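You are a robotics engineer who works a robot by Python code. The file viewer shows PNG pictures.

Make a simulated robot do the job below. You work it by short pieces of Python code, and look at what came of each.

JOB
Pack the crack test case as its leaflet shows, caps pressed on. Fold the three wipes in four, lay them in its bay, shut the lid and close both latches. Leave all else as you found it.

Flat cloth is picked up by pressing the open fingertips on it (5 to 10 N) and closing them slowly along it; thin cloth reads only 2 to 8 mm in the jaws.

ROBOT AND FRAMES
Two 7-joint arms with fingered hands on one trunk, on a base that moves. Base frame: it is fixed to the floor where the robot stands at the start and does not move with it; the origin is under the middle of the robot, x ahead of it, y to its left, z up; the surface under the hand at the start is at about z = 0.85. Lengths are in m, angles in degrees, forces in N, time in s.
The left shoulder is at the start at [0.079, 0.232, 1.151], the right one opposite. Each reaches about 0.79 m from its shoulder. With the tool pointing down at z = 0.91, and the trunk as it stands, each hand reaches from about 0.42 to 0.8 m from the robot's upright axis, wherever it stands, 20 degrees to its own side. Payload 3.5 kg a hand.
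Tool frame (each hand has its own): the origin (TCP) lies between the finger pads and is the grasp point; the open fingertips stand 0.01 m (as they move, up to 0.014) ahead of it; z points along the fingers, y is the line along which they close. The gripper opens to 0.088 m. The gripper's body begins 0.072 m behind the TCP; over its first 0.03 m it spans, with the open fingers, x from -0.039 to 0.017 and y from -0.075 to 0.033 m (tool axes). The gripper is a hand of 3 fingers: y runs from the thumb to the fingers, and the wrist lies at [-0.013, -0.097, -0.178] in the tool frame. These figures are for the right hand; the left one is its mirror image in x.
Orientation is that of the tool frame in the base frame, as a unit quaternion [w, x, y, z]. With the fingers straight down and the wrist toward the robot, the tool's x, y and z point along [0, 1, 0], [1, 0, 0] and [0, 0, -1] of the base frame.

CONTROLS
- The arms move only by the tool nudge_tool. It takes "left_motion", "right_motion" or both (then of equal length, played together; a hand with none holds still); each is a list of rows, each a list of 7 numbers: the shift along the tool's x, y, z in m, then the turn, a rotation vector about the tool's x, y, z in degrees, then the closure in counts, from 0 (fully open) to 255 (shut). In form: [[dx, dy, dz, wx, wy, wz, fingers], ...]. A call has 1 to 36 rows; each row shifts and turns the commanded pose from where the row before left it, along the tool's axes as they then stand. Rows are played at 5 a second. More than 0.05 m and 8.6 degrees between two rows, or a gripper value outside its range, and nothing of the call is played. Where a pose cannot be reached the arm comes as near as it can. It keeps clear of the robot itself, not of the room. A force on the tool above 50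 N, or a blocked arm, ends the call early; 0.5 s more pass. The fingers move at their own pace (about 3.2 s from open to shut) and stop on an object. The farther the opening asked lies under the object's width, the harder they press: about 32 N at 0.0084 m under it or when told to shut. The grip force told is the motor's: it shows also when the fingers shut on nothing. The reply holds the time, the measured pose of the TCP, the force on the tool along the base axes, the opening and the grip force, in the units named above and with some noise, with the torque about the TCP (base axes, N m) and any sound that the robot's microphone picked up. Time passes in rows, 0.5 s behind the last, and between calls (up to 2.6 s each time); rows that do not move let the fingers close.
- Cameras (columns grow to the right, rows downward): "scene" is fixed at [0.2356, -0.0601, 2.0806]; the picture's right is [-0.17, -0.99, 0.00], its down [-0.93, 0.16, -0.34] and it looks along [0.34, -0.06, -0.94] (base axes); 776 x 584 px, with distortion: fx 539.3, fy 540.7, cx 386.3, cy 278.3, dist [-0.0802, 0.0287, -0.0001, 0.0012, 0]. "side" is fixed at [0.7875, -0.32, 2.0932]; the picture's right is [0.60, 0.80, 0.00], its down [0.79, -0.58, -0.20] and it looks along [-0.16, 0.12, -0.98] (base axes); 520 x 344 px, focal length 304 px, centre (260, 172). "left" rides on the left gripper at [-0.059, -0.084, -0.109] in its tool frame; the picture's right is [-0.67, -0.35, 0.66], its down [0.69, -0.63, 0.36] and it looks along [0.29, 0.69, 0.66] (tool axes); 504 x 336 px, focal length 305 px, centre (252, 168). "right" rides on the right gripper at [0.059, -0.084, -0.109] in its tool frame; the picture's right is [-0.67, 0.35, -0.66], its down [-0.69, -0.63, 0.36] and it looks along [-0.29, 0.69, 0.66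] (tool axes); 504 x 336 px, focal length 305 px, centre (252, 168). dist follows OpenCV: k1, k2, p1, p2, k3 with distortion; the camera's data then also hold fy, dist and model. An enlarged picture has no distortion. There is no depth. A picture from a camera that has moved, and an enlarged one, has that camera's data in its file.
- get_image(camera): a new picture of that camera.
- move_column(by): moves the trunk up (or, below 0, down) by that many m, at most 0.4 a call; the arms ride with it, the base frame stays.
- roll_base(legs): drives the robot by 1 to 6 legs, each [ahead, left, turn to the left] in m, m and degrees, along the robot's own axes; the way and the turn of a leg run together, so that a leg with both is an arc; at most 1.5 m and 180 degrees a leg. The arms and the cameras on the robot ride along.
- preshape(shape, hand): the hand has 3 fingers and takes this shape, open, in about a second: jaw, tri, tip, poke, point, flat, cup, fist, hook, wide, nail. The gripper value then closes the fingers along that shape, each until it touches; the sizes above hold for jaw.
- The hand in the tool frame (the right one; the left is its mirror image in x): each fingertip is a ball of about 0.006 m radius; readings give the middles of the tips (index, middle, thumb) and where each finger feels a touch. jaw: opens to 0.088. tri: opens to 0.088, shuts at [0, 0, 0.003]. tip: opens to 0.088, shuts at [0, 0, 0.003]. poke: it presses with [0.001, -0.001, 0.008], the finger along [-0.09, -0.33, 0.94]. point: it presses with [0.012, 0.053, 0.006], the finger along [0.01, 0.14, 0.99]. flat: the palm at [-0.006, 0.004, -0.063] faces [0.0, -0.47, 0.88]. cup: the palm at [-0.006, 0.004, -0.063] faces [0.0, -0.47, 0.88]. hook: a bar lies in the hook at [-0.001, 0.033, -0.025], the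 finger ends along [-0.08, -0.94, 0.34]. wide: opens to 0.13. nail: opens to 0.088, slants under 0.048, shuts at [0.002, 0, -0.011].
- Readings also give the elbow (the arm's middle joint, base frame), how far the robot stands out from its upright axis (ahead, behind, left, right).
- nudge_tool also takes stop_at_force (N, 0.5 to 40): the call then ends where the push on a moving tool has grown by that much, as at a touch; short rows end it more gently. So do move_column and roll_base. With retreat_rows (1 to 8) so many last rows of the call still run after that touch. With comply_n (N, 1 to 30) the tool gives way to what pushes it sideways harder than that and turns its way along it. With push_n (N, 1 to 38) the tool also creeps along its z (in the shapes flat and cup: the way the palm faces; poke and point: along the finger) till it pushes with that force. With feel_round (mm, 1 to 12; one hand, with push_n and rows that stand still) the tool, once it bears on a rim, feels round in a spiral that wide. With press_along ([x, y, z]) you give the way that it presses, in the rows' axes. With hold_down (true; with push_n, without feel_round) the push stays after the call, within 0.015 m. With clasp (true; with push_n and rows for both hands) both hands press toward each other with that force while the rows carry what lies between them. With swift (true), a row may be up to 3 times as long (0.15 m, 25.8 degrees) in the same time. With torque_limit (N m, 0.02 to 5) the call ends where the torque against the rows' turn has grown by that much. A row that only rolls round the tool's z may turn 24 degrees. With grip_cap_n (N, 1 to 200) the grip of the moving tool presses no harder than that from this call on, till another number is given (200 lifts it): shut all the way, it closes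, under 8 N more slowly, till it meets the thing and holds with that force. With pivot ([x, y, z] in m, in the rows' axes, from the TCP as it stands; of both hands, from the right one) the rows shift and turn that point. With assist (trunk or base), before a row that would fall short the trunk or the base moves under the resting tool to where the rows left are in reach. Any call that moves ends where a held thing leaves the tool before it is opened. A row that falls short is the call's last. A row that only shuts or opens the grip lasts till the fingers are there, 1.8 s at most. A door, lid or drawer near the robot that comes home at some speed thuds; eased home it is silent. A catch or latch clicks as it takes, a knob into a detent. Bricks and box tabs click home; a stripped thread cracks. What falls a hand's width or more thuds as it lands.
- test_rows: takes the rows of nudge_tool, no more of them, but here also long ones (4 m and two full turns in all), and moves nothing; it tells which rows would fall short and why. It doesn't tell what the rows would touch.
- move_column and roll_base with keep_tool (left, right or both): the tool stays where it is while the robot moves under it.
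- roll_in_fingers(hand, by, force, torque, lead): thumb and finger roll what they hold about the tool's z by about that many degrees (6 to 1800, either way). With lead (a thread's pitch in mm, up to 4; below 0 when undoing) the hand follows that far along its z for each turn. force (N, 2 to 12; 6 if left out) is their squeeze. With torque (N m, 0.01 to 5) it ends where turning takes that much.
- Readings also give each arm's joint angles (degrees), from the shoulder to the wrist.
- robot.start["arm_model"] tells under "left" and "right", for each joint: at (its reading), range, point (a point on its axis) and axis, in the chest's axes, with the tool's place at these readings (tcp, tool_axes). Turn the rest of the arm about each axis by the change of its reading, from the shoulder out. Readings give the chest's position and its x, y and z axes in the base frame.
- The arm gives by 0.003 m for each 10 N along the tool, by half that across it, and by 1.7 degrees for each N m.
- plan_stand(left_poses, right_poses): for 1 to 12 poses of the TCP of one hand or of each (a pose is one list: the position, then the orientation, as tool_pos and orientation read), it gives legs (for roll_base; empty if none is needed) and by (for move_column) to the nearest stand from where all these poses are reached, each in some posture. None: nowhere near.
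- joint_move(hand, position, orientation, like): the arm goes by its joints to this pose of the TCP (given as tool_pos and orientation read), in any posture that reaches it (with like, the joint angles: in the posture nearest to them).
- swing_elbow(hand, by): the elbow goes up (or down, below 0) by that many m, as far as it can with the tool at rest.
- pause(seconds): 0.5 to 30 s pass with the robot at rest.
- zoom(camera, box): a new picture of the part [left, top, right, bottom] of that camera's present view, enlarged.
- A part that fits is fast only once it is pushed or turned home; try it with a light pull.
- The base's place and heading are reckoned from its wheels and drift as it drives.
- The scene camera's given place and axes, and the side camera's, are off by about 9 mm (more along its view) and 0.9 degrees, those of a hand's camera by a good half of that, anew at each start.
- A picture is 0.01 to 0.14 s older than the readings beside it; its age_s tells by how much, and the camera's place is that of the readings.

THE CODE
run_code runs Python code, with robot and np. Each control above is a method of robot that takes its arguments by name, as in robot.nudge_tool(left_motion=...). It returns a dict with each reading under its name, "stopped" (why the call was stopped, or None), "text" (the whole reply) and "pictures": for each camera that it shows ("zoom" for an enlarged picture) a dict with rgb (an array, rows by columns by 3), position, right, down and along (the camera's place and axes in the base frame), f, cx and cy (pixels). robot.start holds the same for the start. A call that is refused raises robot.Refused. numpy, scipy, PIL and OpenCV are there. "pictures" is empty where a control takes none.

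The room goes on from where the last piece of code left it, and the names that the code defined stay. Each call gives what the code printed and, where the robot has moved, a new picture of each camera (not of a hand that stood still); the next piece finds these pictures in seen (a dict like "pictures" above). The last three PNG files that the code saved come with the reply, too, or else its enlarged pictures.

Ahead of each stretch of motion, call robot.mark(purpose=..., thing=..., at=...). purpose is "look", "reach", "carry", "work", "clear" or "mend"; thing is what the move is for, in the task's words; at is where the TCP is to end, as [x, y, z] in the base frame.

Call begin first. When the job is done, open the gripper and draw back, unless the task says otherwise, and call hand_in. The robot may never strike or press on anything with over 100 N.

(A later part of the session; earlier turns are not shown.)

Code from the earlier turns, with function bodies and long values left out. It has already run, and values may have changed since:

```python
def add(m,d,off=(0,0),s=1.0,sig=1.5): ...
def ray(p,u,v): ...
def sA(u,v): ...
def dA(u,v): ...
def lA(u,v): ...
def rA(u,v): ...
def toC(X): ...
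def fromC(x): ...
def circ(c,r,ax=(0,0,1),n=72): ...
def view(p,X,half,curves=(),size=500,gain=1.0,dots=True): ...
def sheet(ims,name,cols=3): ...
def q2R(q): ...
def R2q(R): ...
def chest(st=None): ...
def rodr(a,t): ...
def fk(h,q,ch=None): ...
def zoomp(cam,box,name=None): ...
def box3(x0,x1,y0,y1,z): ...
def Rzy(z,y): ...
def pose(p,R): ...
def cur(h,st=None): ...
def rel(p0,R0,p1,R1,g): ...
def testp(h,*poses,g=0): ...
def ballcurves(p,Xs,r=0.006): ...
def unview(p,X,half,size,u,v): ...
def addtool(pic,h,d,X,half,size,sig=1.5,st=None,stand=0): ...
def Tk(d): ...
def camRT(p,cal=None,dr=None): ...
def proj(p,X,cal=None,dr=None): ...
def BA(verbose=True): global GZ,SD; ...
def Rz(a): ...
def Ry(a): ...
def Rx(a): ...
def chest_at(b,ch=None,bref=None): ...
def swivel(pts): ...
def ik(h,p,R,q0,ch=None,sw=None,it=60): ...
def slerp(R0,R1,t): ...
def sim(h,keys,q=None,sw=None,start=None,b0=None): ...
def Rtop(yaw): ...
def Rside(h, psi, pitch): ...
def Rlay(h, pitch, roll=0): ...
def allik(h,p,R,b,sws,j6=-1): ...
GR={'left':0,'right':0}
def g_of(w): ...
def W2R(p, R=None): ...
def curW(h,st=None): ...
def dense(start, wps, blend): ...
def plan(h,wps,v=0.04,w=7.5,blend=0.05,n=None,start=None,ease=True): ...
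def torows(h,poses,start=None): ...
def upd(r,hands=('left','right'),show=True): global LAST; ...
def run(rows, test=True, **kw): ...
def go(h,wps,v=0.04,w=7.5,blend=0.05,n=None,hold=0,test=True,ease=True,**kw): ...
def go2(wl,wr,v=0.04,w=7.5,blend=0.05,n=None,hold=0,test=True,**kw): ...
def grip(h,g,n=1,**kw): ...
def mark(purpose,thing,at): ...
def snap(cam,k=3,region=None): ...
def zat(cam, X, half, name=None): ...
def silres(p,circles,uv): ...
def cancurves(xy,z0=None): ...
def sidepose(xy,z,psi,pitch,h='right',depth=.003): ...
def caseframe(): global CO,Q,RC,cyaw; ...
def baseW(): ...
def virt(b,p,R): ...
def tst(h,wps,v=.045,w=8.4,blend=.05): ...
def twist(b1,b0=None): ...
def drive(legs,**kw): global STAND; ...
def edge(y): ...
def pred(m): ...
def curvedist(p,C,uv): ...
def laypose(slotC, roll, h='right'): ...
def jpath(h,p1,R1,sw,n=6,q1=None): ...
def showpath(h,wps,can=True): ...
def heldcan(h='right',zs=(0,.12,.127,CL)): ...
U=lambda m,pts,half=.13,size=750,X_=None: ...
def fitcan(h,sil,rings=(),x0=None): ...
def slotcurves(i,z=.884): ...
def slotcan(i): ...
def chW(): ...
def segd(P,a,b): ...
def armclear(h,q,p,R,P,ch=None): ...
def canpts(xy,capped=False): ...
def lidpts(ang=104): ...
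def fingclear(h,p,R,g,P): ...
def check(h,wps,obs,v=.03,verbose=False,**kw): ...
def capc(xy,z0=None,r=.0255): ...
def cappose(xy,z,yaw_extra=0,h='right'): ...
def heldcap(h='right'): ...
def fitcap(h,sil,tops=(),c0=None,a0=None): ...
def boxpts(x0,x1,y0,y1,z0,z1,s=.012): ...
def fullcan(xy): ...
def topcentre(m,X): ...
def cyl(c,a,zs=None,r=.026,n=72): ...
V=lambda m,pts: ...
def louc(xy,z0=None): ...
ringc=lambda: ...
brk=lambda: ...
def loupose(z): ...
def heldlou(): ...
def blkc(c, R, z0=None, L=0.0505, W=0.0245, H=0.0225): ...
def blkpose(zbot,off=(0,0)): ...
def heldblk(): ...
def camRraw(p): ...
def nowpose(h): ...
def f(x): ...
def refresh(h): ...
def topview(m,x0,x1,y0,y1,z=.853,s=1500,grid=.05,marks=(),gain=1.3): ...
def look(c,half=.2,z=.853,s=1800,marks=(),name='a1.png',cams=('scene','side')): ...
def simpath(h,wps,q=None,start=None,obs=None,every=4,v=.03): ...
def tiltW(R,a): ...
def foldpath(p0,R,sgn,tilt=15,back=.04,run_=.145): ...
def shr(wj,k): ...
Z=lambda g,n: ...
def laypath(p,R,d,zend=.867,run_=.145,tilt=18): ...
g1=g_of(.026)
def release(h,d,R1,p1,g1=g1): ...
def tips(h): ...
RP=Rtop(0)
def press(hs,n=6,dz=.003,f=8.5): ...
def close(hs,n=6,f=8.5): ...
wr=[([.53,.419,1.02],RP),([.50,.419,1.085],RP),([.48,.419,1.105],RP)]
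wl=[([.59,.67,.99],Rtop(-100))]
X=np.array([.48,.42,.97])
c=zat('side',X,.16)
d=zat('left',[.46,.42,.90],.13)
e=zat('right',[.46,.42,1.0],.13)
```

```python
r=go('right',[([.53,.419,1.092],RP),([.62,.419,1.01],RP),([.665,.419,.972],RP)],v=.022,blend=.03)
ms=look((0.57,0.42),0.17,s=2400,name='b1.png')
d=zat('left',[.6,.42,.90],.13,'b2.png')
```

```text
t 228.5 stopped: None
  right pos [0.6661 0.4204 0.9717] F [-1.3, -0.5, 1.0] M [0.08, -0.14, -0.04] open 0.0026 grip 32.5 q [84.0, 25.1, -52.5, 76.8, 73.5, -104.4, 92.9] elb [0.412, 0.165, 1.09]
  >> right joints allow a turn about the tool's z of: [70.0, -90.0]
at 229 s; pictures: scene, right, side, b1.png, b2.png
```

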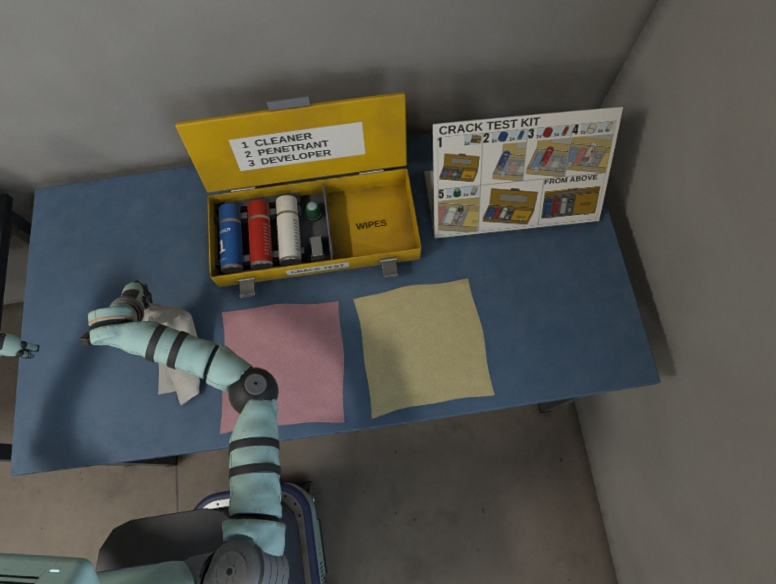

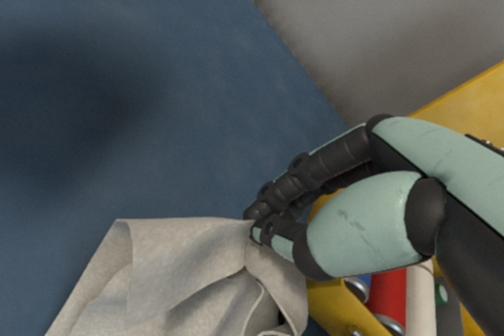

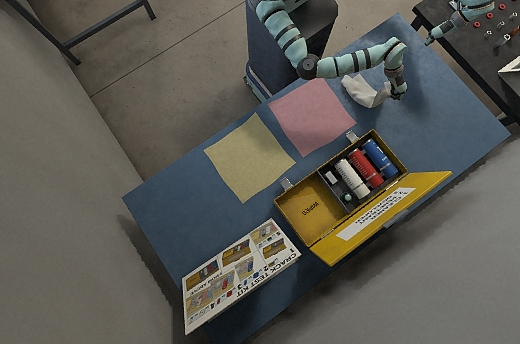

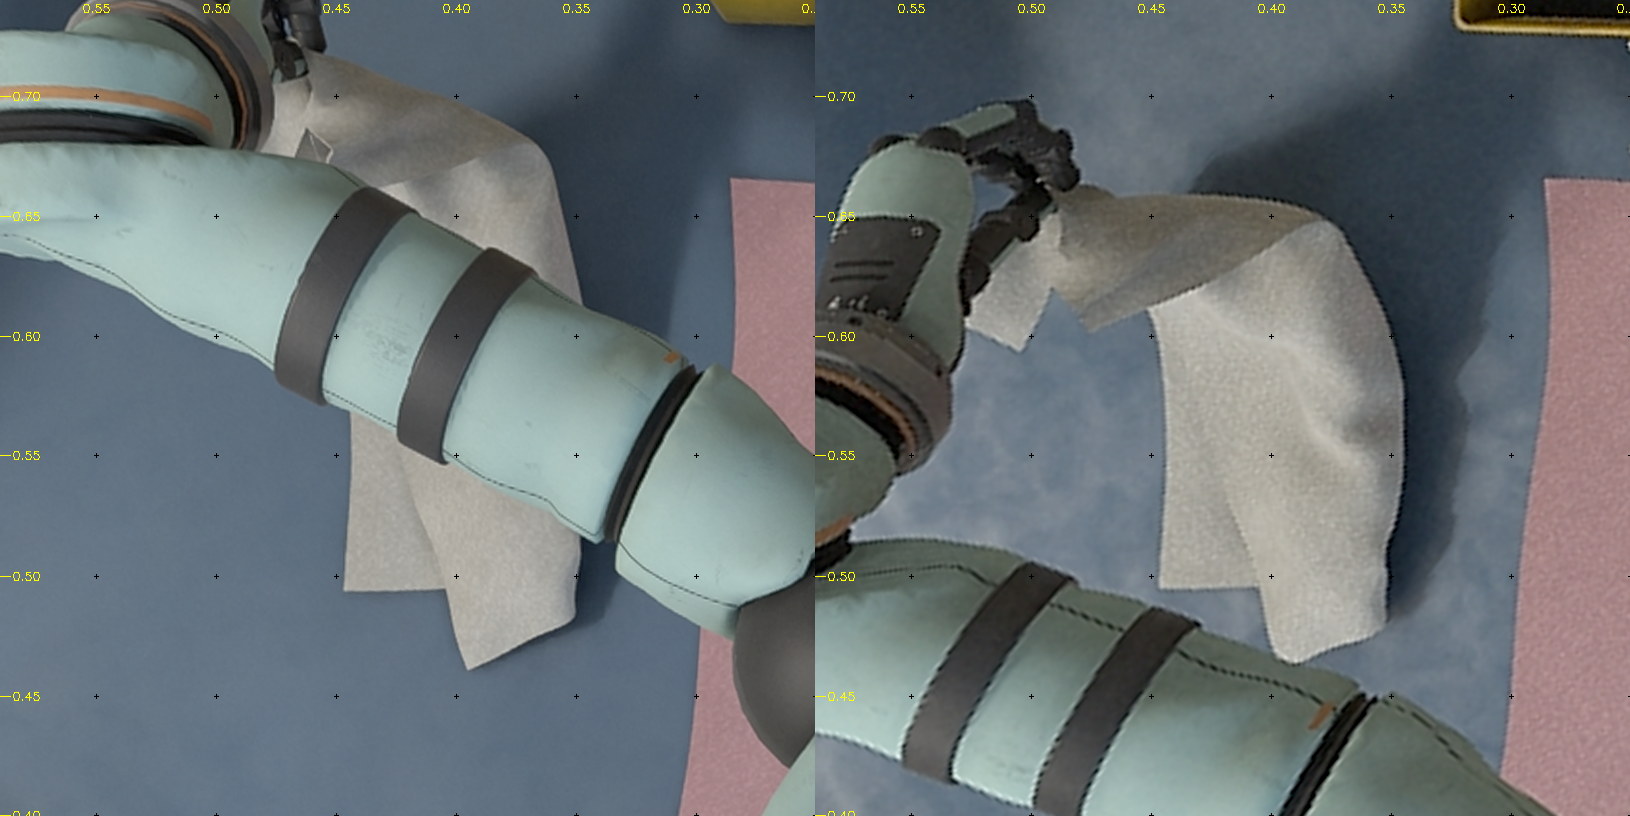

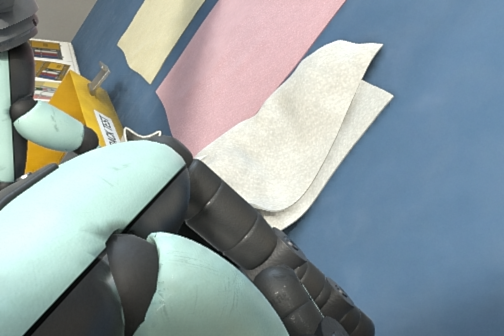

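```python
mark('mend','white wipe',[.47,.36,.95])
r=robot.preshape(shape='jaw',hand='left');upd(r,['left'],show=False);GR['left']=0
Rl_=Ry(-14)@Rtop(0)
def letgo(h,p,R,g1,dirn=(0,0,0)):
    d=np.array(dirn,float)
    return [(p+d*.002,R,235),(p+d*.004+[0,0,.001],R,215),(p+d*.006+[0,0,.002],R,195),(p+d*.008+[0,0,.003],R,g1),(p+d*.009+[0,0,.006],R,g1),(p+d*.010+[0,0,.016],R,g1),(p+d*.010+[0,0,.032],R,g1)]
def planfrom(h,P,wps,n=None,**kw):
    g=GR[h];GR[h]=P[-1][2]
    Q=plan(h,wps,start=P[-1][:2],n=n,**kw);GR[h]=g;return P+Q
pe=np.array([.715,.425,.882])
P=plan('right',[(pe,Rl_)],v=.025)
P+=letgo('right',pe,Rl_,g1)
g3=g_of(.030)
P=planfrom('right',P,[(pe+[-.02,0,.09],Rl_),([.50,.32,.96],Rtop(10),g3)],blend=.04)
nL=10
PL=[(*curW('left'),0)]*(len(P)-nL)+plan('left',[([.52,.55,.96],Rtop(-10),g3)],n=nL+4)[:0]
PL=[(*curW('left'),0)]*(len(P)-14)+plan('left',[([.52,.57,.96],Rtop(-10),g3)],n=14)
print(len(P),len(PL))
r=run({'right':torows('right',P),'left':torows('left',PL)})
ms=look((0.57,0.42),0.17,s=2400,name='b1.png')
```

```text
22 22
t 235.6 stopped: None
  right pos [0.4996 0.3181 0.9597] F [-2.4, 0.7, 2.2] M [-0.04, -0.14, -0.14] open 0.0296 grip 0.0 q [67.7, 53.6, -49.3, 129.5, 85.6, -113.3, 107.4] elb [0.348, 0.009, 1.072]
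  left pos [0.5193 0.57   0.9584] F [1.3, 0.4, 0.7] M [0.06, 0.15, -0.08] open 0.0304 grip 0.1 q [64.0, 58.0, -45.5, 126.8, 83.6, -106.9, 97.4] elb [0.338, 0.859, 1.072]
  >> left joints allow a turn about the tool's z of: [130.0, -50.0] | right joints allow a turn about the tool's z of: [40.0, -140.0]
at 236 s; pictures: scene, right, left, side, b1.png
```

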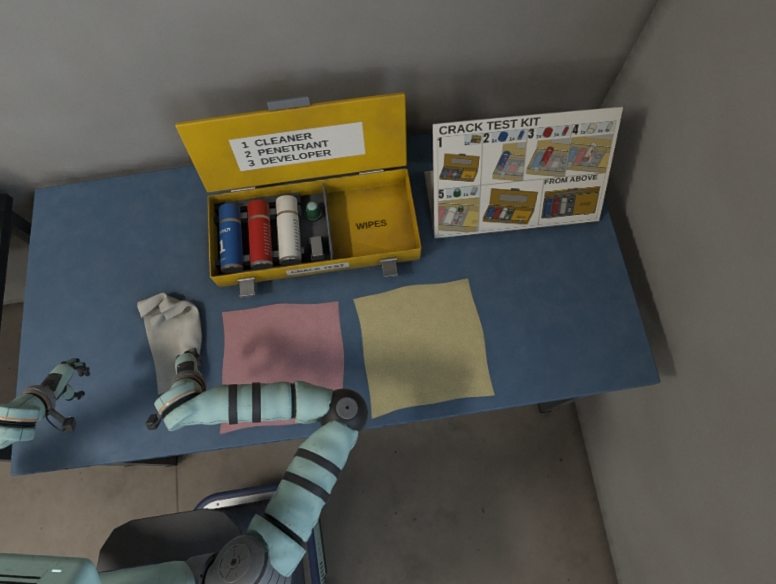

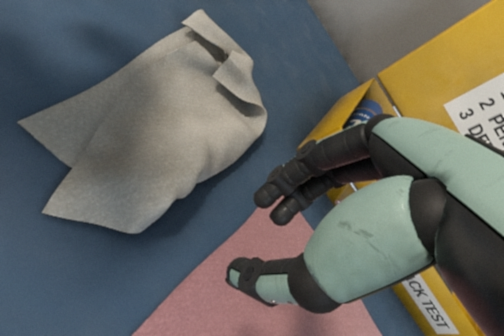

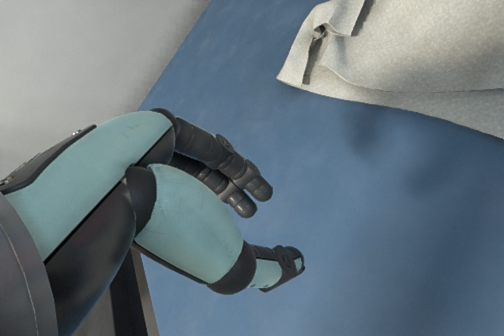

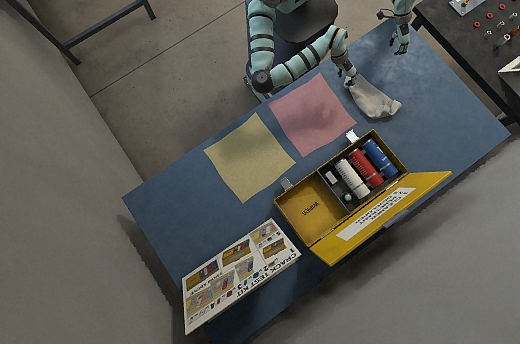

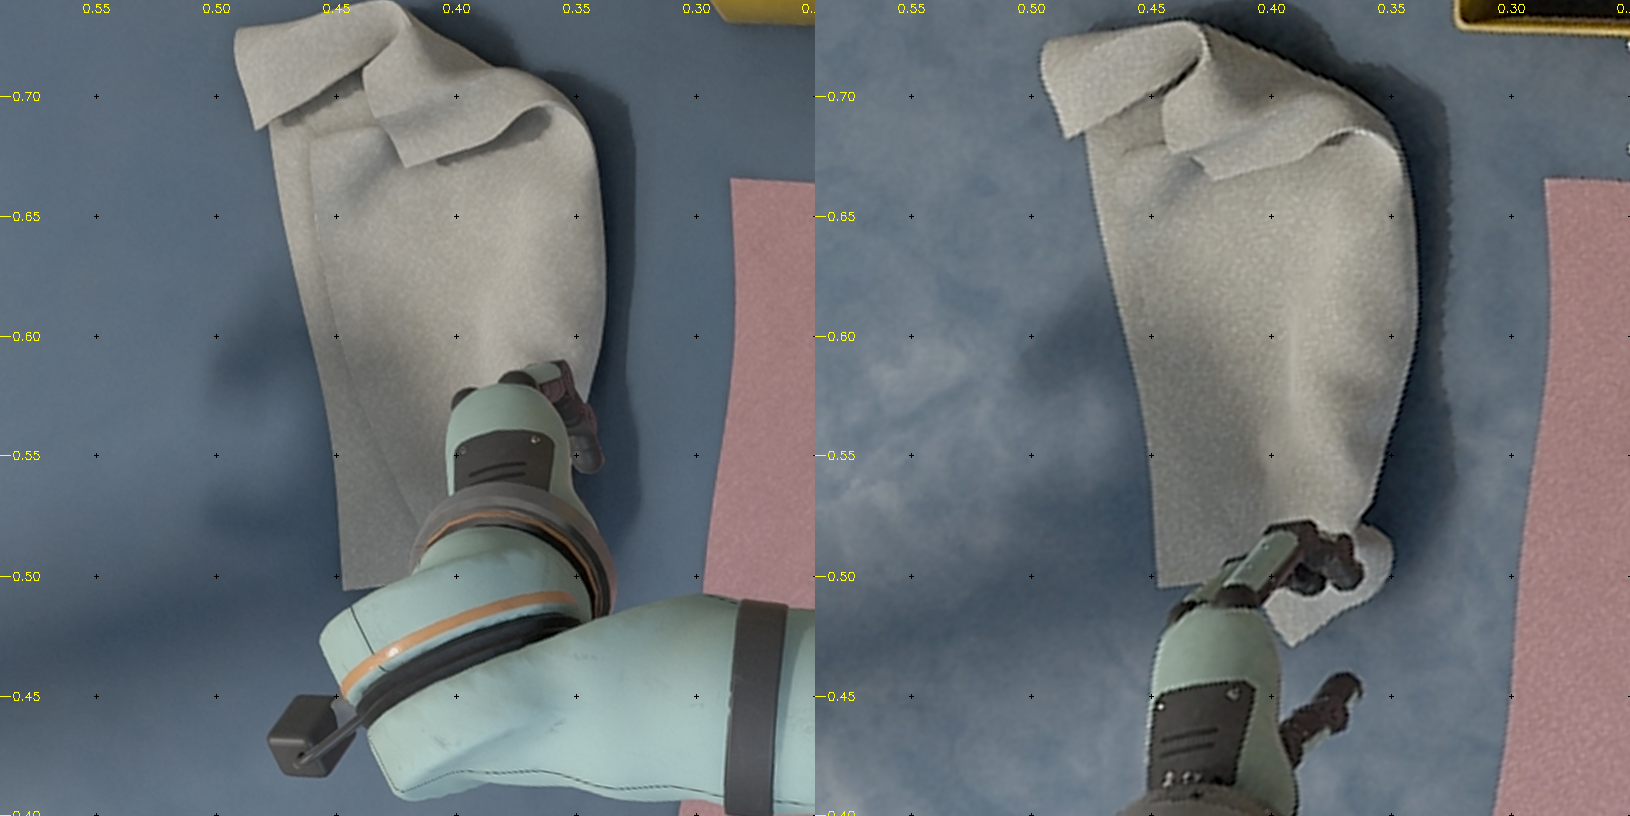

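```python
Xn=np.array([.50,.41,.853]);ms=[zat(k,Xn,.08) for k in('side','right')]
sheet([topview(m,.44,.60,.33,.48,.853,4500) for m in ms],'b1.png',2)
a=zat('right',[.72,.44,.86],.05);b=zat('left',[.72,.44,.86],.05)
sheet([view(m,[.71,.43,.86],.07,size=700,gain=1.3) for m in(a,b)],'b2.png',2)
```

```text
at 236 s; pictures: b1.png, b2.png
```

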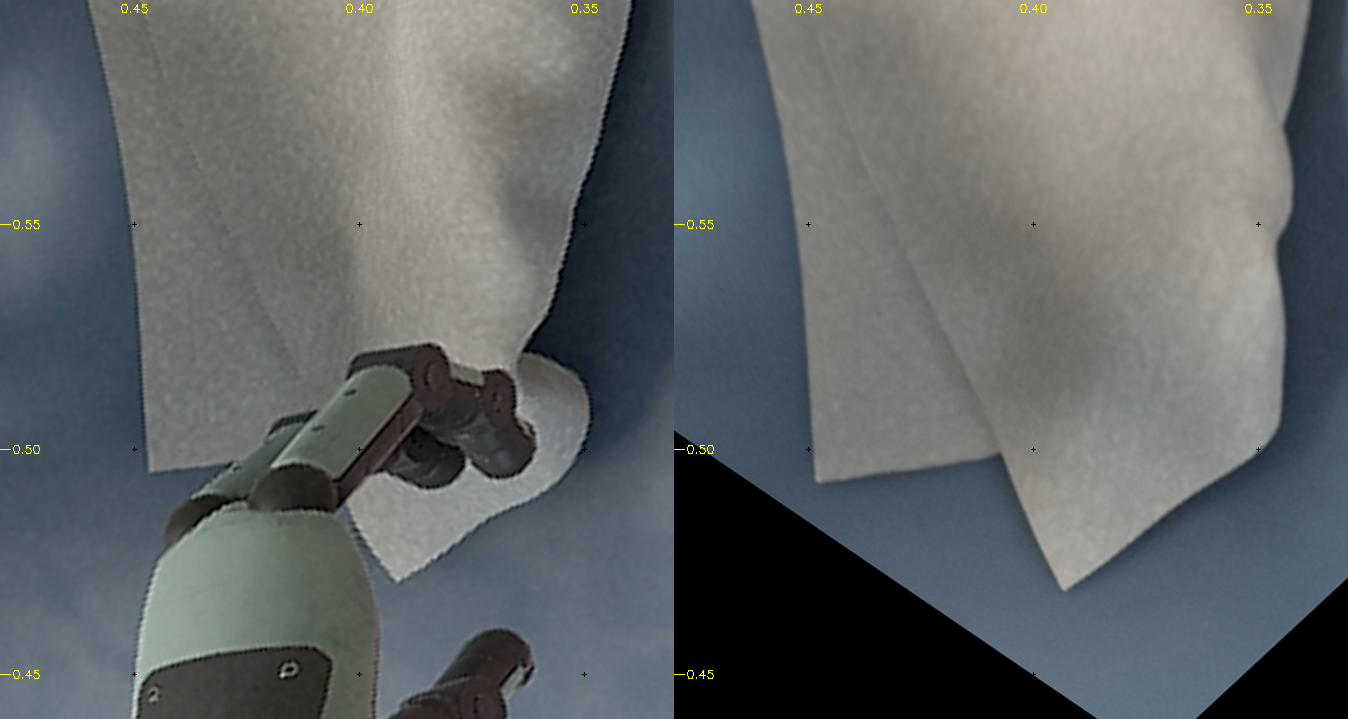

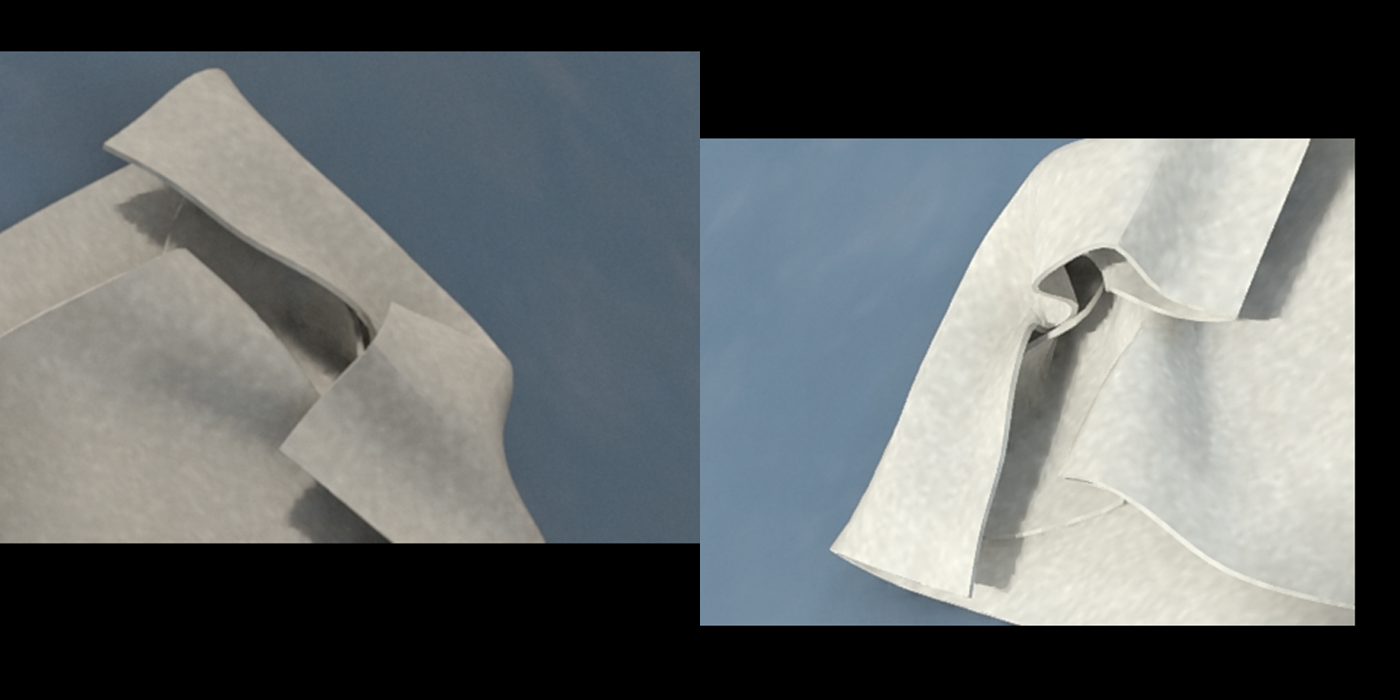

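```python
def cornerpose(C,head,w=.024,inset=.001,z=.8612):
    d=Rz(head)@[1,0,0];return np.array([C[0],C[1],z])+d*(inset+(w+.012)/2),Rtop(head),g_of(w)
pC,RC,gC=cornerpose([.470,.392],-12)
mark('mend','white wipe',pC)
w_=[(pC+[0,-.005,.04],RC,gC),(pC+[0,0,.004],RC,gC)]
simpath('right',w_)
r=go('right',w_,blend=.03)
r=press(['right'],n=5,dz=.003,f=8)
print(tips('right'));a=zat('right',pC,.04,'b1.png')
r=close(['right'],n=4,f=8)
a=zat('right',pC,.05,'b2.png')
```

```text
r [0.489 0.383 0.893] [  74.   36.  -68.  120.   86. -133.  150.] e0.000 elb [0.39 0.1  1.05] sw -77
r [0.489 0.388 0.865] [  71.   34.  -70.  117.   80. -130.  148.] e0.000 elb [0.39 0.11 1.03] sw -75
t 237.3 stopped: None
  right pos [0.4881 0.3892 0.8654] F [-0.9, 0.0, 0.7] M [0.11, -0.18, 0.09] open 0.0242 grip 0.0 q [72.3, 34.1, -70.7, 117.9, 80.9, -130.1, 149.0] elb [0.386, 0.104, 1.037]
  >> right joints allow a turn about the tool's z of: [10.0, -340.0]
t 238.8 stopped: None
  right pos [0.4888 0.3889 0.8622] F [-1.3, -0.5, 9.2] M [0.17, -0.28, 0.03] open 0.0242 grip 0.2 q [71.8, 34.0, -70.9, 117.5, 79.5, -129.3, 148.3] elb [0.385, 0.104, 1.034]
  >> right joints allow a turn about the tool's z of: [10.0, -330.0]
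['left_mean force: [1.02, -0.81, 1.27]', 'right_mean force: [-0.58, -1.04, 9.26]']
[[0.5064 0.3901 0.8594]
 [0.5047 0.3766 0.86  ]
 [0.4704 0.393  0.8593]]
t 241.3 stopped: stopped in row 5 (right hand): the held thing left the tool; the commanded pose is now the measured one
  right pos [0.4881 0.3889 0.8624] F [-0.5, -2.1, 9.7] M [0.25, -0.13, 0.13] open 0.0 grip 0.2 q [71.8, 34.1, -70.8, 117.6, 79.6, -129.3, 148.2] elb [0.385, 0.103, 1.034]
  >> right joints allow a turn about the tool's z of: [10.0, -330.0] | stopped in row 5 (right hand): the held thing left the tool; the commanded pose is now the measured one
['left_mean force: [1.03, -1.37, 1.92]', 'left_fingertips: [[-0.005, 0.0214, 0.0024], [0.0084, 0.0212, 0.002], [-0.0002, -0.0222, 0.0028]]', 'right_mean force: [-0.3, -1.35, 6.31]', 'right_fingertips: [[0.0049, 0.0036, 0.0037], [-0.0091, 0.0047, 0.0046], [-0.0022, -0.0023, 0.0026]]']
at 241 s; pictures: scene, right, side, b1.png, b2.png
```

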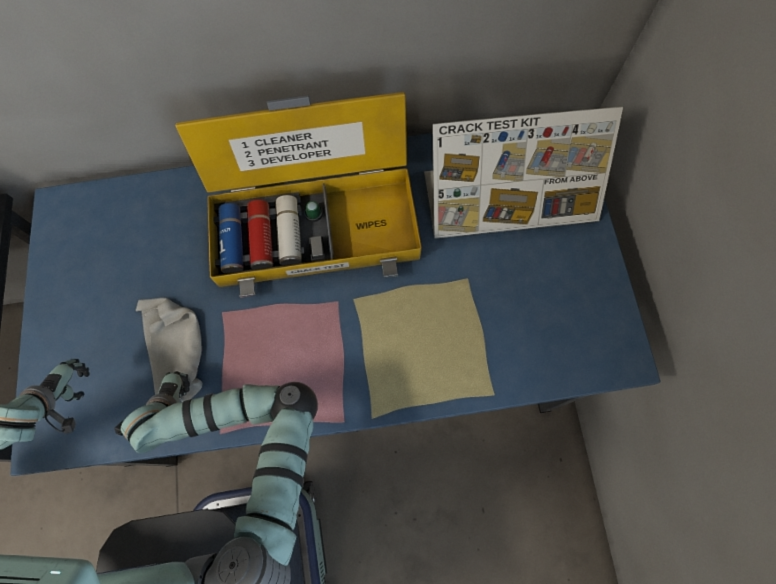

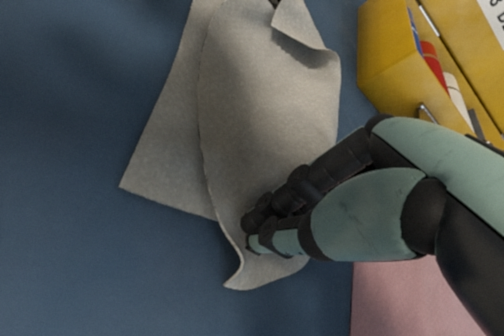

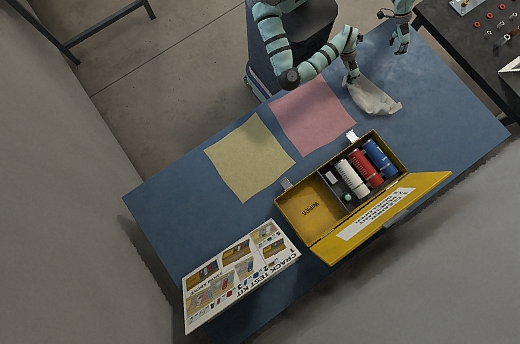

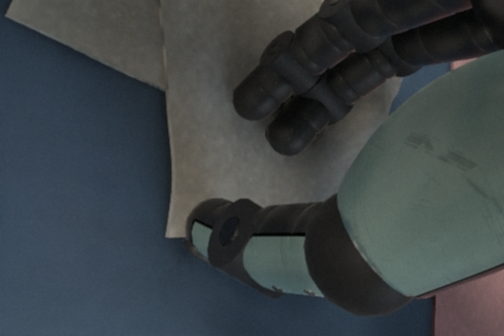

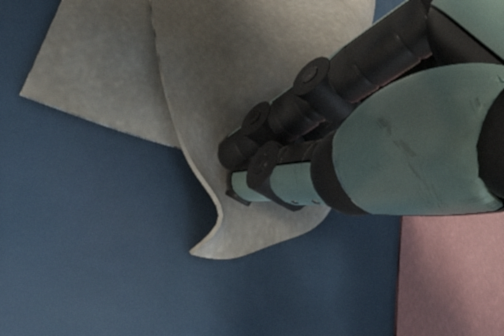

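```python
p,R=curW('right');GR['right']=255
g2=g_of(.036)
P=[(p+[0,0,.008],R,255),(p+[-.002,0,.018],R,230),(p+[-.005,0,.025],R,200),(p+[-.007,0,.028],R,170),(p+[-.008,0,.028],R,g2),(p+[-.008,0,.028],R,g2)]
r=run({'right':torows('right',P)})
Xn=np.array([.49,.40,.853]);ms=[zat(k,Xn,.08) for k in('side','right')]
sheet([topview(m,.42,.58,.33,.48,.853,4500) for m in ms],'b1.png',2)
```

```text
t 243.3 stopped: None
  right pos [0.4811 0.3888 0.8871] F [-0.1, -1.6, 1.7] M [0.31, -0.05, 0.05] open 0.0341 grip 0.0 q [75.6, 35.2, -70.4, 120.6, 87.1, -133.3, 153.2] elb [0.392, 0.104, 1.055]
  >> right joints allow a turn about the tool's z of: [10.0, -200.0]
at 243 s; pictures: scene, right, side, b1.png
```

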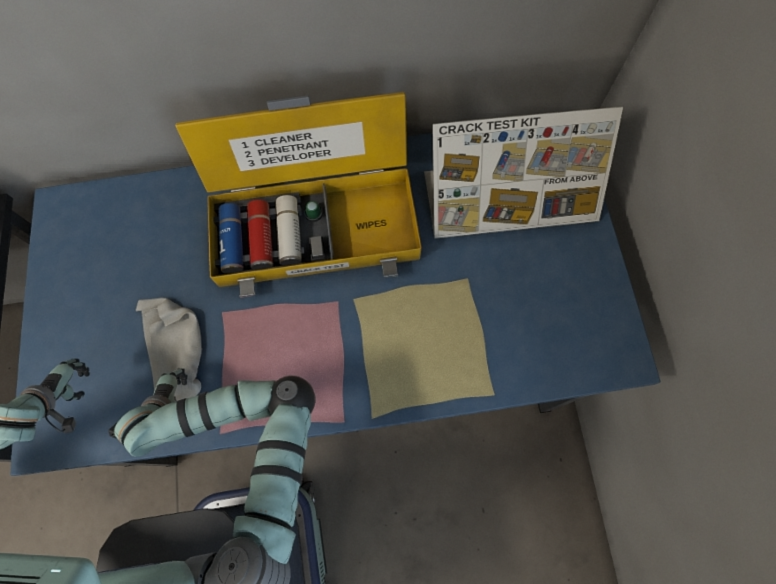

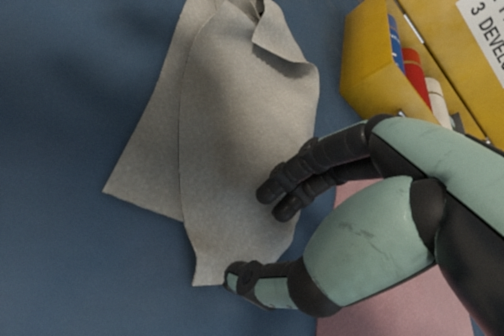

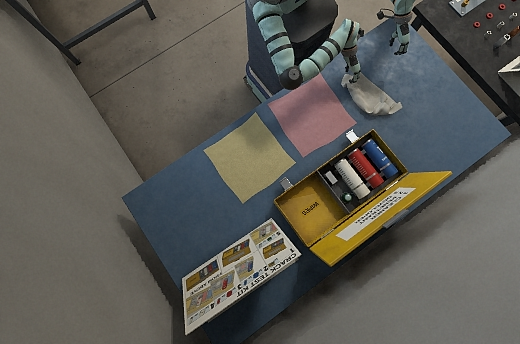

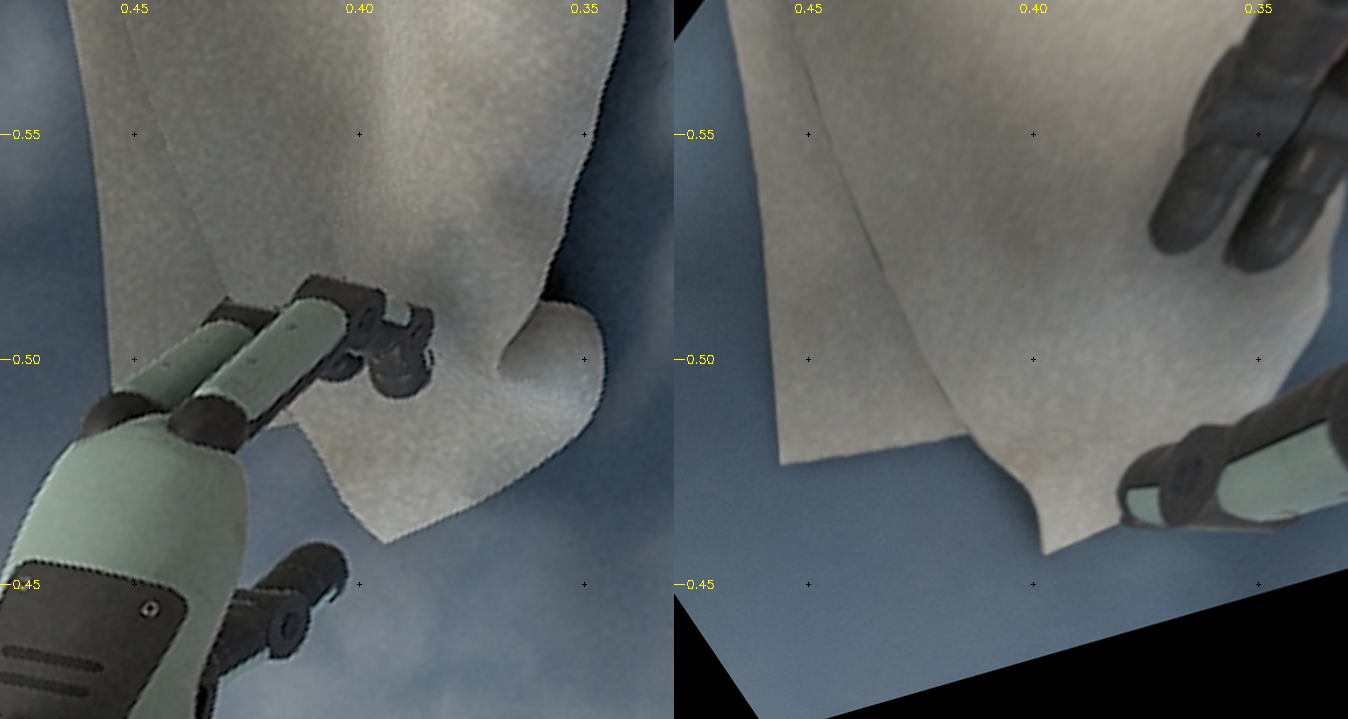

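```python
def spheres(h,p,R,g,q=None):
    w=0.088*(1-g/255)/2;mx=np.array([1 if h=='right' else -1,1,1]);T=lambda x:np.array(p)+R@(np.array(x)*mx)
    S=[('f',[.005,w+.006,.003],[.008,w*.6+.036,-.035],.007),('f',[-.009,w+.006,.003],[-.016,w*.6+.038,-.035],.007),('f',[.008,w*.6+.036,-.035],[.008,.024,-.072],.009),('f',[-.016,w*.6+.038,-.035],[-.016,.024,-.072],.009),
       ('t',[0,-w-.006,.003],[0,-w*.5-.026,-.045],.008),('t',[0,-w*.5-.026,-.045],[0,-.025,-.085],.015),
       ('palm',[-.008,.005,-.075],[-.012,-.045,-.11],.026),('ring',[-.013,-.058,-.127],[-.013,-.08,-.155],.036),('wrist',[-.013,-.097,-.178],[-.013,-.097,-.179],.052),
       ('cam',[.064,-.094,-.119],[.064,-.094,-.12],.021),('brk',[.064,-.094,-.119],[.01,-.066,-.13],.011)]
    out=[];nm=[]
    for n,a,b,r in S:
        for t in np.linspace(0,1,7): out.append([*(T(a)*(1-t)+T(b)*t),r]);nm.append(n)
    return np.array(out),nm
def gap(L,Rr):
    A,na=spheres('left',*L);B,nb=spheres('right',*Rr)
    D=np.linalg.norm(A[:,None,:3]-B[None,:,:3],axis=2)-A[:,3:]-B[None,:,3];i,j=np.unravel_index(D.argmin(),D.shape)
    return round(float(D[i,j]),3),na[i],nb[j]
def gap2(wl,wr,n=20,blend=.04):
    PL=plan('left',wl,n=n,blend=blend);PR=plan('right',wr,n=n,blend=blend);return min((gap(a,b),i) for i,(a,b) in enumerate(zip(PL,PR)))
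def low(h,p,R,g):
    A,na=spheres(h,p,R,g);z=A[:,2]-A[:,3];return {n:round(float(min(z[i] for i in range(len(na)) if na[i]==n)),3) for n in dict.fromkeys(na)}
pL,RL,gL=cornerpose([.477,.4465],-3,w=.034,inset=.009)
for hd,ln in((60,25),(75,25),(90,25),(75,35)):
    Rq=Rz(hd)@Ry(-ln)@Rtop(0);pq=np.array([.473,.391,.859])-Rq@[0,-.0055,.003]
    print(hd,ln,gap((pL,RL,gL),(pq,Rq,255)),low('right',pq,Rq,255))
    simpath('right',[(pq+[0,0,.02],Rq,255),(pq,Rq,255)],every=30)
```

```text
60 25 (0.009, 't', 'f') {'f': 0.857, 't': 0.851, 'palm': 0.908, 'ring': 0.919, 'wrist': 0.932, 'cam': 0.911, 'brk': 0.921}
r [0.475 0.394 0.864] [ 62.  61. -76. 123.  27. -26.  58.] e0.000 elb [ 0.32 -0.02  1.06] sw -91
75 25 (0.009, 't', 'f') {'f': 0.857, 't': 0.851, 'palm': 0.908, 'ring': 0.919, 'wrist': 0.932, 'cam': 0.911, 'brk': 0.921}
r [0.474 0.395 0.864] [ 82.  61. -97. 115.  53.   0.  22.] e0.000 elb [0.35 0.   1.13] sw -109
90 25 (0.011, 't', 'f') {'f': 0.857, 't': 0.851, 'palm': 0.908, 'ring': 0.919, 'wrist': 0.932, 'cam': 0.911, 'brk': 0.921}
r [0.473 0.395 0.864] [ 61.  56. -67. 105. 132. -37. -53.] e0.000 elb [ 0.33 -0.    1.05] sw -87
75 35 (0.018, 't', 'f') {'f': 0.859, 't': 0.851, 'palm': 0.903, 'ring': 0.899, 'wrist': 0.903, 'cam': 0.887, 'brk': 0.897}
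r [0.474 0.394 0.865] [ 65.  62. -83. 113.  12.   8.  50.] e0.000 elb [ 0.32 -0.02  1.07] sw -99
at 243 s; pictures: none, as the robot has not moved
```

```python
tipsC=np.array([[.005,.006,.003],[-.009,.006,.003],[0,-.006,.003]])
for hd,ln,fw in((20,35,0),(30,35,0),(40,30,0),(40,40,0),(55,35,0),(30,40,10)):
    Rq=Rx(ln)@Ry(-fw)@Rtop(hd);T=tipsC@Rq.T;k=T[:,2].argmin();pq=np.array([.473,.390,.859])-T[k]
    print(hd,ln,k,np.round(T-T[k],3).tolist(),gap((pL,RL,gL),(pq,Rq,255)),min(v for n,v in low('right',pq,Rq,255).items() if n not in'ft'))
    simpath('right',[(pq+[0,0,.02],Rq,255),(pq,Rq,255)],every=30)
```

```text
20 35 1 [[-0.005, 0.011, 0.008], [0.0, 0.0, 0.0], [-0.014, 0.004, 0.002]] (0.027, 'cam', 'cam') 0.897
r [0.464 0.394 0.865] [ 46.  55. -59. 128.  35. -50.  96.] e0.000 elb [ 0.28 -0.02  1.  ] sw -75
30 35 1 [[-0.007, 0.01, 0.007], [0.0, 0.0, 0.0], [-0.015, 0.001, 0.001]] (0.032, 't', 'f') 0.897
r [0.463 0.392 0.864] [ 47.  58. -61. 126.  33. -37.  85.] e0.000 elb [ 0.28 -0.02  1.01] sw -79
40 30 2 [[0.006, 0.01, 0.006], [0.015, 0.001, 0.0], [0.0, 0.0, 0.0]] (0.026, 'palm', 'f') 0.901
r [0.478 0.392 0.864] [ 53.  58. -64. 121.  43. -31.  67.] e0.000 elb [ 0.3  -0.02  1.03] sw -83
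40 40 2 [[0.006, 0.009, 0.007], [0.015, 0.001, 0.001], [0.0, 0.0, 0.0]] (0.033, 't', 'f') 0.893
r [0.478 0.391 0.864] [ 49.  60. -65. 118.  29. -16.  73.] e0.000 elb [ 0.29 -0.03  1.02] sw -85
55 35 2 [[0.003, 0.01, 0.007], [0.014, 0.004, 0.003], [0.0, 0.0, 0.0]] (0.025, 't', 'f') 0.899
r [0.476 0.392 0.864] [ 62.  62. -78. 115.  39.  -4.  51.] e0.000 elb [ 0.32 -0.02  1.06] sw -96
30 40 2 [[0.008, 0.007, 0.008], [0.015, -0.003, 0.001], [0.0, 0.0, 0.0]] (0.034, 't', 'f') 0.892
r [0.478 0.39  0.864] [ 43.  57. -63. 125.   4. -36. 107.] e0.000 elb [ 0.27 -0.03  0.99] sw -79
at 243 s; pictures: none, as the robot has not moved
```

```python
Rq=Rx(35)@Ry(-10)@Rtop(30);pq=np.array([.471,.391,.8585])-Rq@tipsC[2]
wr=[(pq+[0,-.003,.022],slerp(curW('right')[1],Rq,.85),255),(pq+[0,0,.008],Rq,255),(pq,Rq,255)]
wl=[(pL+[0,.06,.06],RL,gL),(pL+[0,0,.03],RL,gL),(pL+[0,0,.004],RL,gL)]
print(gap2(wl,wr),tst('left',wl),tst('right',wr));simpath('left',wl);simpath('right',wr)
mark('mend','white wipe',pL)
r=go2(wl,wr,blend=.02,hold=1);print(tips('right'),tips('left'))
a=zat('right',[.48,.42,.853],.06,'b1.png')
```

```text
((0.029, 'cam', 'cam'), 7) [4] left hand would fall short: row 3, 4 (row 3: the arm would meet the other arm; short by 0.039 m and 0.0 degrees; the last pose is in reach with the trunk moved by -0.1 m) [8] every row is in reach
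l [0.509 0.473 0.906] [  69.   38.  -60.  119.   76. -119.  120.] e0.000 elb [0.38 0.77 1.04] sw 72
l [0.509 0.445 0.865] [  67.   32.  -64.  113.   68. -115.  119.] e0.000 elb [0.38 0.75 1.01] sw 70
r [0.478 0.389 0.886] [ 61.  46. -65. 131.  50. -99. 123.] e0.000 elb [0.35 0.04 1.02] sw -74
r [0.476 0.389 0.88 ] [ 50.  57. -65. 130.  19. -53. 105.] e0.000 elb [ 0.3  -0.02  1.01] sw -80
r [0.476 0.391 0.863] [ 47.  57. -65. 127.  10. -42. 103.] e0.000 elb [ 0.28 -0.02  1.  ] sw -80
t 246.3 stopped: None
  left pos [0.5088 0.4442 0.8651] F [0.4, -0.7, 1.7] M [0.03, 0.09, 0.02] open 0.0343 grip 0.1 q [67.6, 32.3, -64.3, 113.7, 68.5, -115.9, 120.3] elb [0.383, 0.741, 1.014]
  right pos [0.4746 0.3901 0.8643] F [1.0, 0.2, 2.3] M [0.1, -0.2, 0.18] open 0.0 grip 32.5 q [46.8, 57.0, -65.5, 127.8, 10.1, -43.5, 104.2] elb [0.278, -0.027, 1.002]
  >> left joints allow a turn about the tool's z of: [320.0, -30.0] | right joints allow a turn about the tool's z of: [60.0, -230.0]
[[0.472  0.3942 0.8642]
 [0.4811 0.3856 0.8601]
 [0.4792 0.3899 0.8648]] [[0.5318 0.4378 0.8621]
 [0.5327 0.4518 0.8621]
 [0.4854 0.4443 0.8623]]
at 246 s; pictures: scene, right, left, side, b1.png
```

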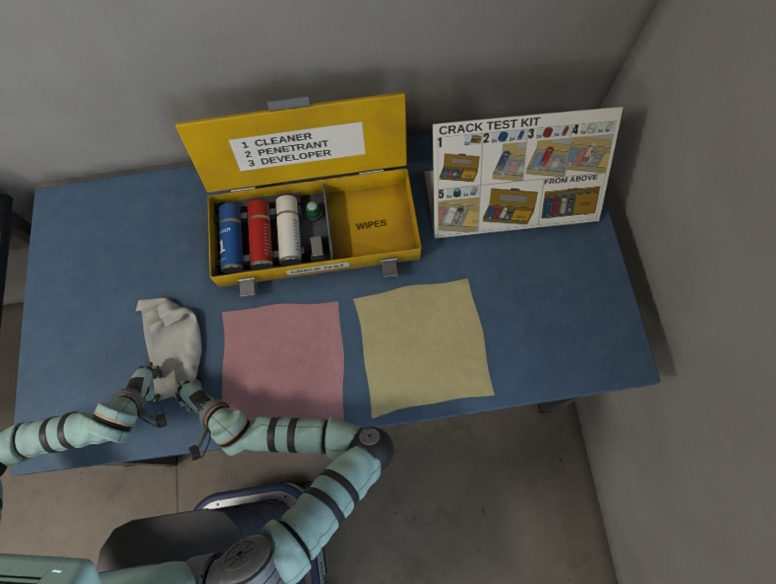

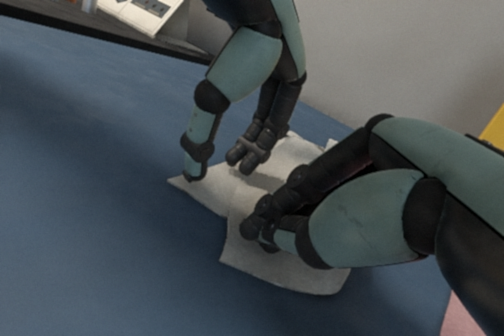

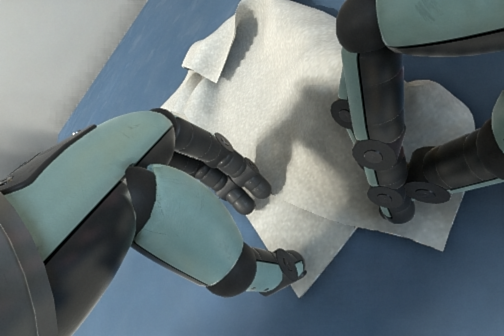

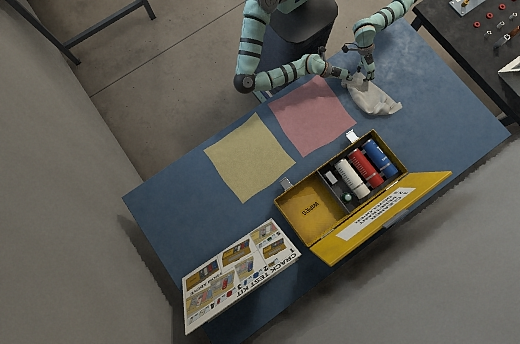

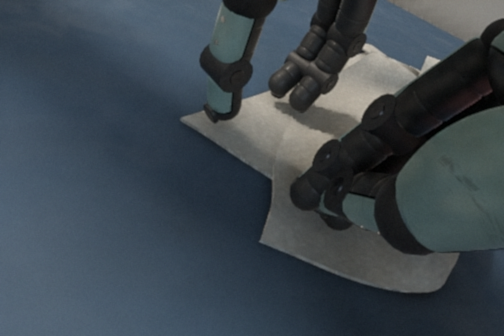

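```python
pl,Rl=curW('left');pr,Rr=curW('right')
PL=[(pl+[0,.003,-.001],Rl,gL),(pl+[0,.003,-.0035],Rl,gL)]+[(pl+[0,.003,-.0035],Rl,gL)]*4
PR=[(pr+[-.004,0,0],Rr,255),(pr+[-.005,0,-.002],Rr,255)]+[(pr+[-.005,0,-.002],Rr,255)]*4
r=run({'left':torows('left',PL),'right':torows('right',PR)},False,push_n=8.5);print(tips('right'),tips('left'))
r=close(['left'],n=5,f=8.5)
a=zat('right',[.50,.43,.853],.06,'b1.png')
```

```text
t 249.9 stopped: None
  left pos [0.5091 0.4473 0.8612] F [1.1, -2.1, 8.5] M [0.05, 0.09, -0.03] open 0.033 grip 0.1 q [66.8, 32.8, -64.5, 113.7, 67.1, -114.6, 119.4] elb [0.381, 0.745, 1.012]
  right pos [0.4707 0.3915 0.8635] F [3.0, 0.9, 11.1] M [-0.01, -0.22, 0.29] open 0.0 grip 32.2 q [46.1, 56.6, -65.4, 128.1, 9.4, -43.9, 104.1] elb [0.276, -0.026, 0.999]
  >> left joints allow a turn about the tool's z of: [320.0, -30.0] | right joints allow a turn about the tool's z of: [60.0, -240.0]
[[0.4681 0.3956 0.8634]
 [0.4772 0.3869 0.8594]
 [0.4753 0.3913 0.864 ]] [[0.5316 0.4416 0.8584]
 [0.5323 0.4556 0.8575]
 [0.485  0.4485 0.8597]]
t 252.5 stopped: None
  left pos [0.5093 0.4471 0.8594] F [-1.5, -1.2, 9.6] M [0.05, -0.21, -0.02] open 0.0031 grip 31.9 q [66.6, 32.7, -64.6, 113.5, 66.7, -114.3, 119.2] elb [0.38, 0.744, 1.011]
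  >> left joints allow a turn about the tool's z of: [310.0, -30.0]
['left_mean force: [-0.32, -0.96, 7.37]', 'left_fingertips: [[-0.0057, 0.0067, 0.0023], [0.0098, -0.0004, -0.0015], [0.0007, 0.0013, -0.001]]', 'right_mean force: [3.02, 0.72, 10.47]', 'right_fingertips: [[0.0044, -0.001, 0.0019], [-0.0084, 0.0023, 0.0019], [-0.0019, 0.0042, -0.0004]]']
at 253 s; pictures: scene, right, left, side, b1.png
```

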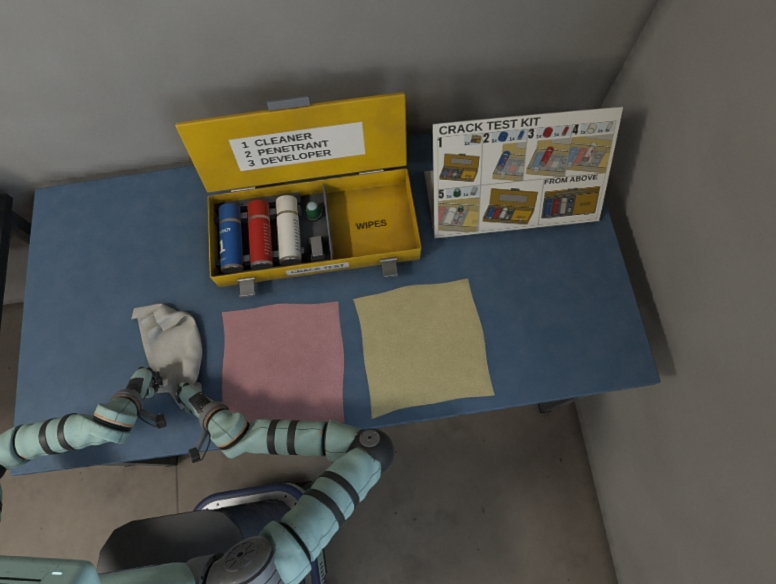

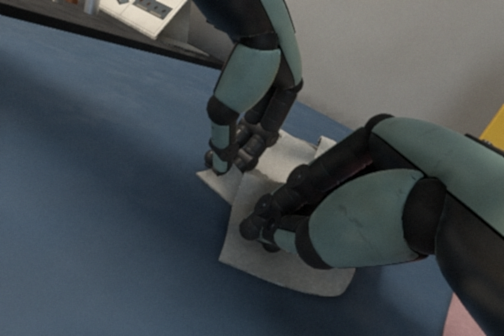

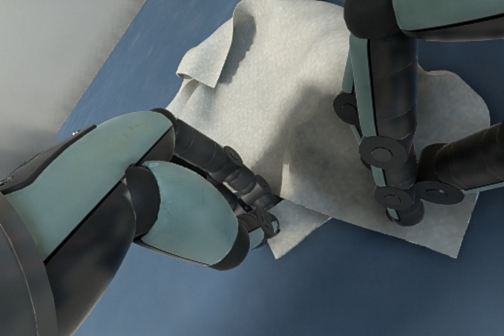

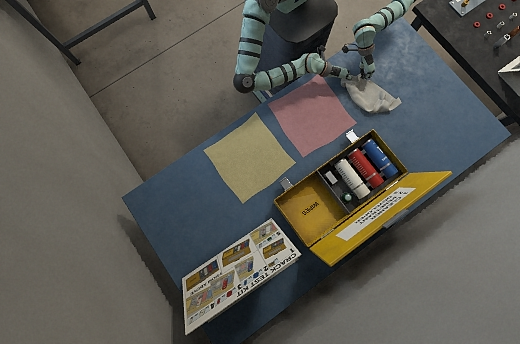

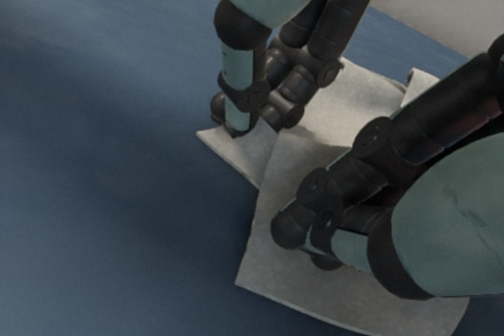

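```python
pl,Rl=curW('left');pr,Rr=curW('right')
S=(.08,.22,.4,.6,.78,.92,1)
PL=[(pl+np.array([.015,.04,0])*s+[0,0,min(.008,s*.05)],Rl,255) for s in S]
PR=[(pr+np.array([-.035,-.008,0])*s+[0,0,-.0008],Rr,255) for s in S]
r=run({'left':torows('left',PL),'right':torows('right',PR)});print(tips('right'))
Xn=np.array([.48,.41,.853]);ms=[zat(k,Xn,.09) for k in('scene','side','left')]
sheet([topview(m,.40,.58,.33,.50,.853,3600) for m in ms],'b1.png',3)
```

```text
t 255.6 stopped: stopped in row 1 (left hand): the held thing left the tool; the commanded pose is now the measured one
  left pos [0.5106 0.45   0.8591] F [0.5, -1.4, 1.2] M [0.22, 0.06, -0.03] open 0.0 grip 31.6 q [66.6, 33.2, -64.4, 113.8, 67.2, -114.5, 119.1] elb [0.38, 0.747, 1.011]
  right pos [0.4693 0.3916 0.8639] F [1.2, 0.3, 0.3] M [-0.02, -0.24, 0.25] open 0.0 grip 32.0 q [45.7, 56.7, -65.1, 128.7, 9.3, -44.3, 104.1] elb [0.275, -0.027, 0.998]
  >> left joints allow a turn about the tool's z of: [320.0, -30.0] | right joints allow a turn about the tool's z of: [60.0, -240.0] | stopped in row 1 (left hand): the held thing left the tool; the commanded pose is now the measured one
[[0.4666 0.3957 0.8638]
 [0.4758 0.387  0.8598]
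 [0.4738 0.3912 0.8652]]
at 256 s; pictures: scene, side, b1.png
```

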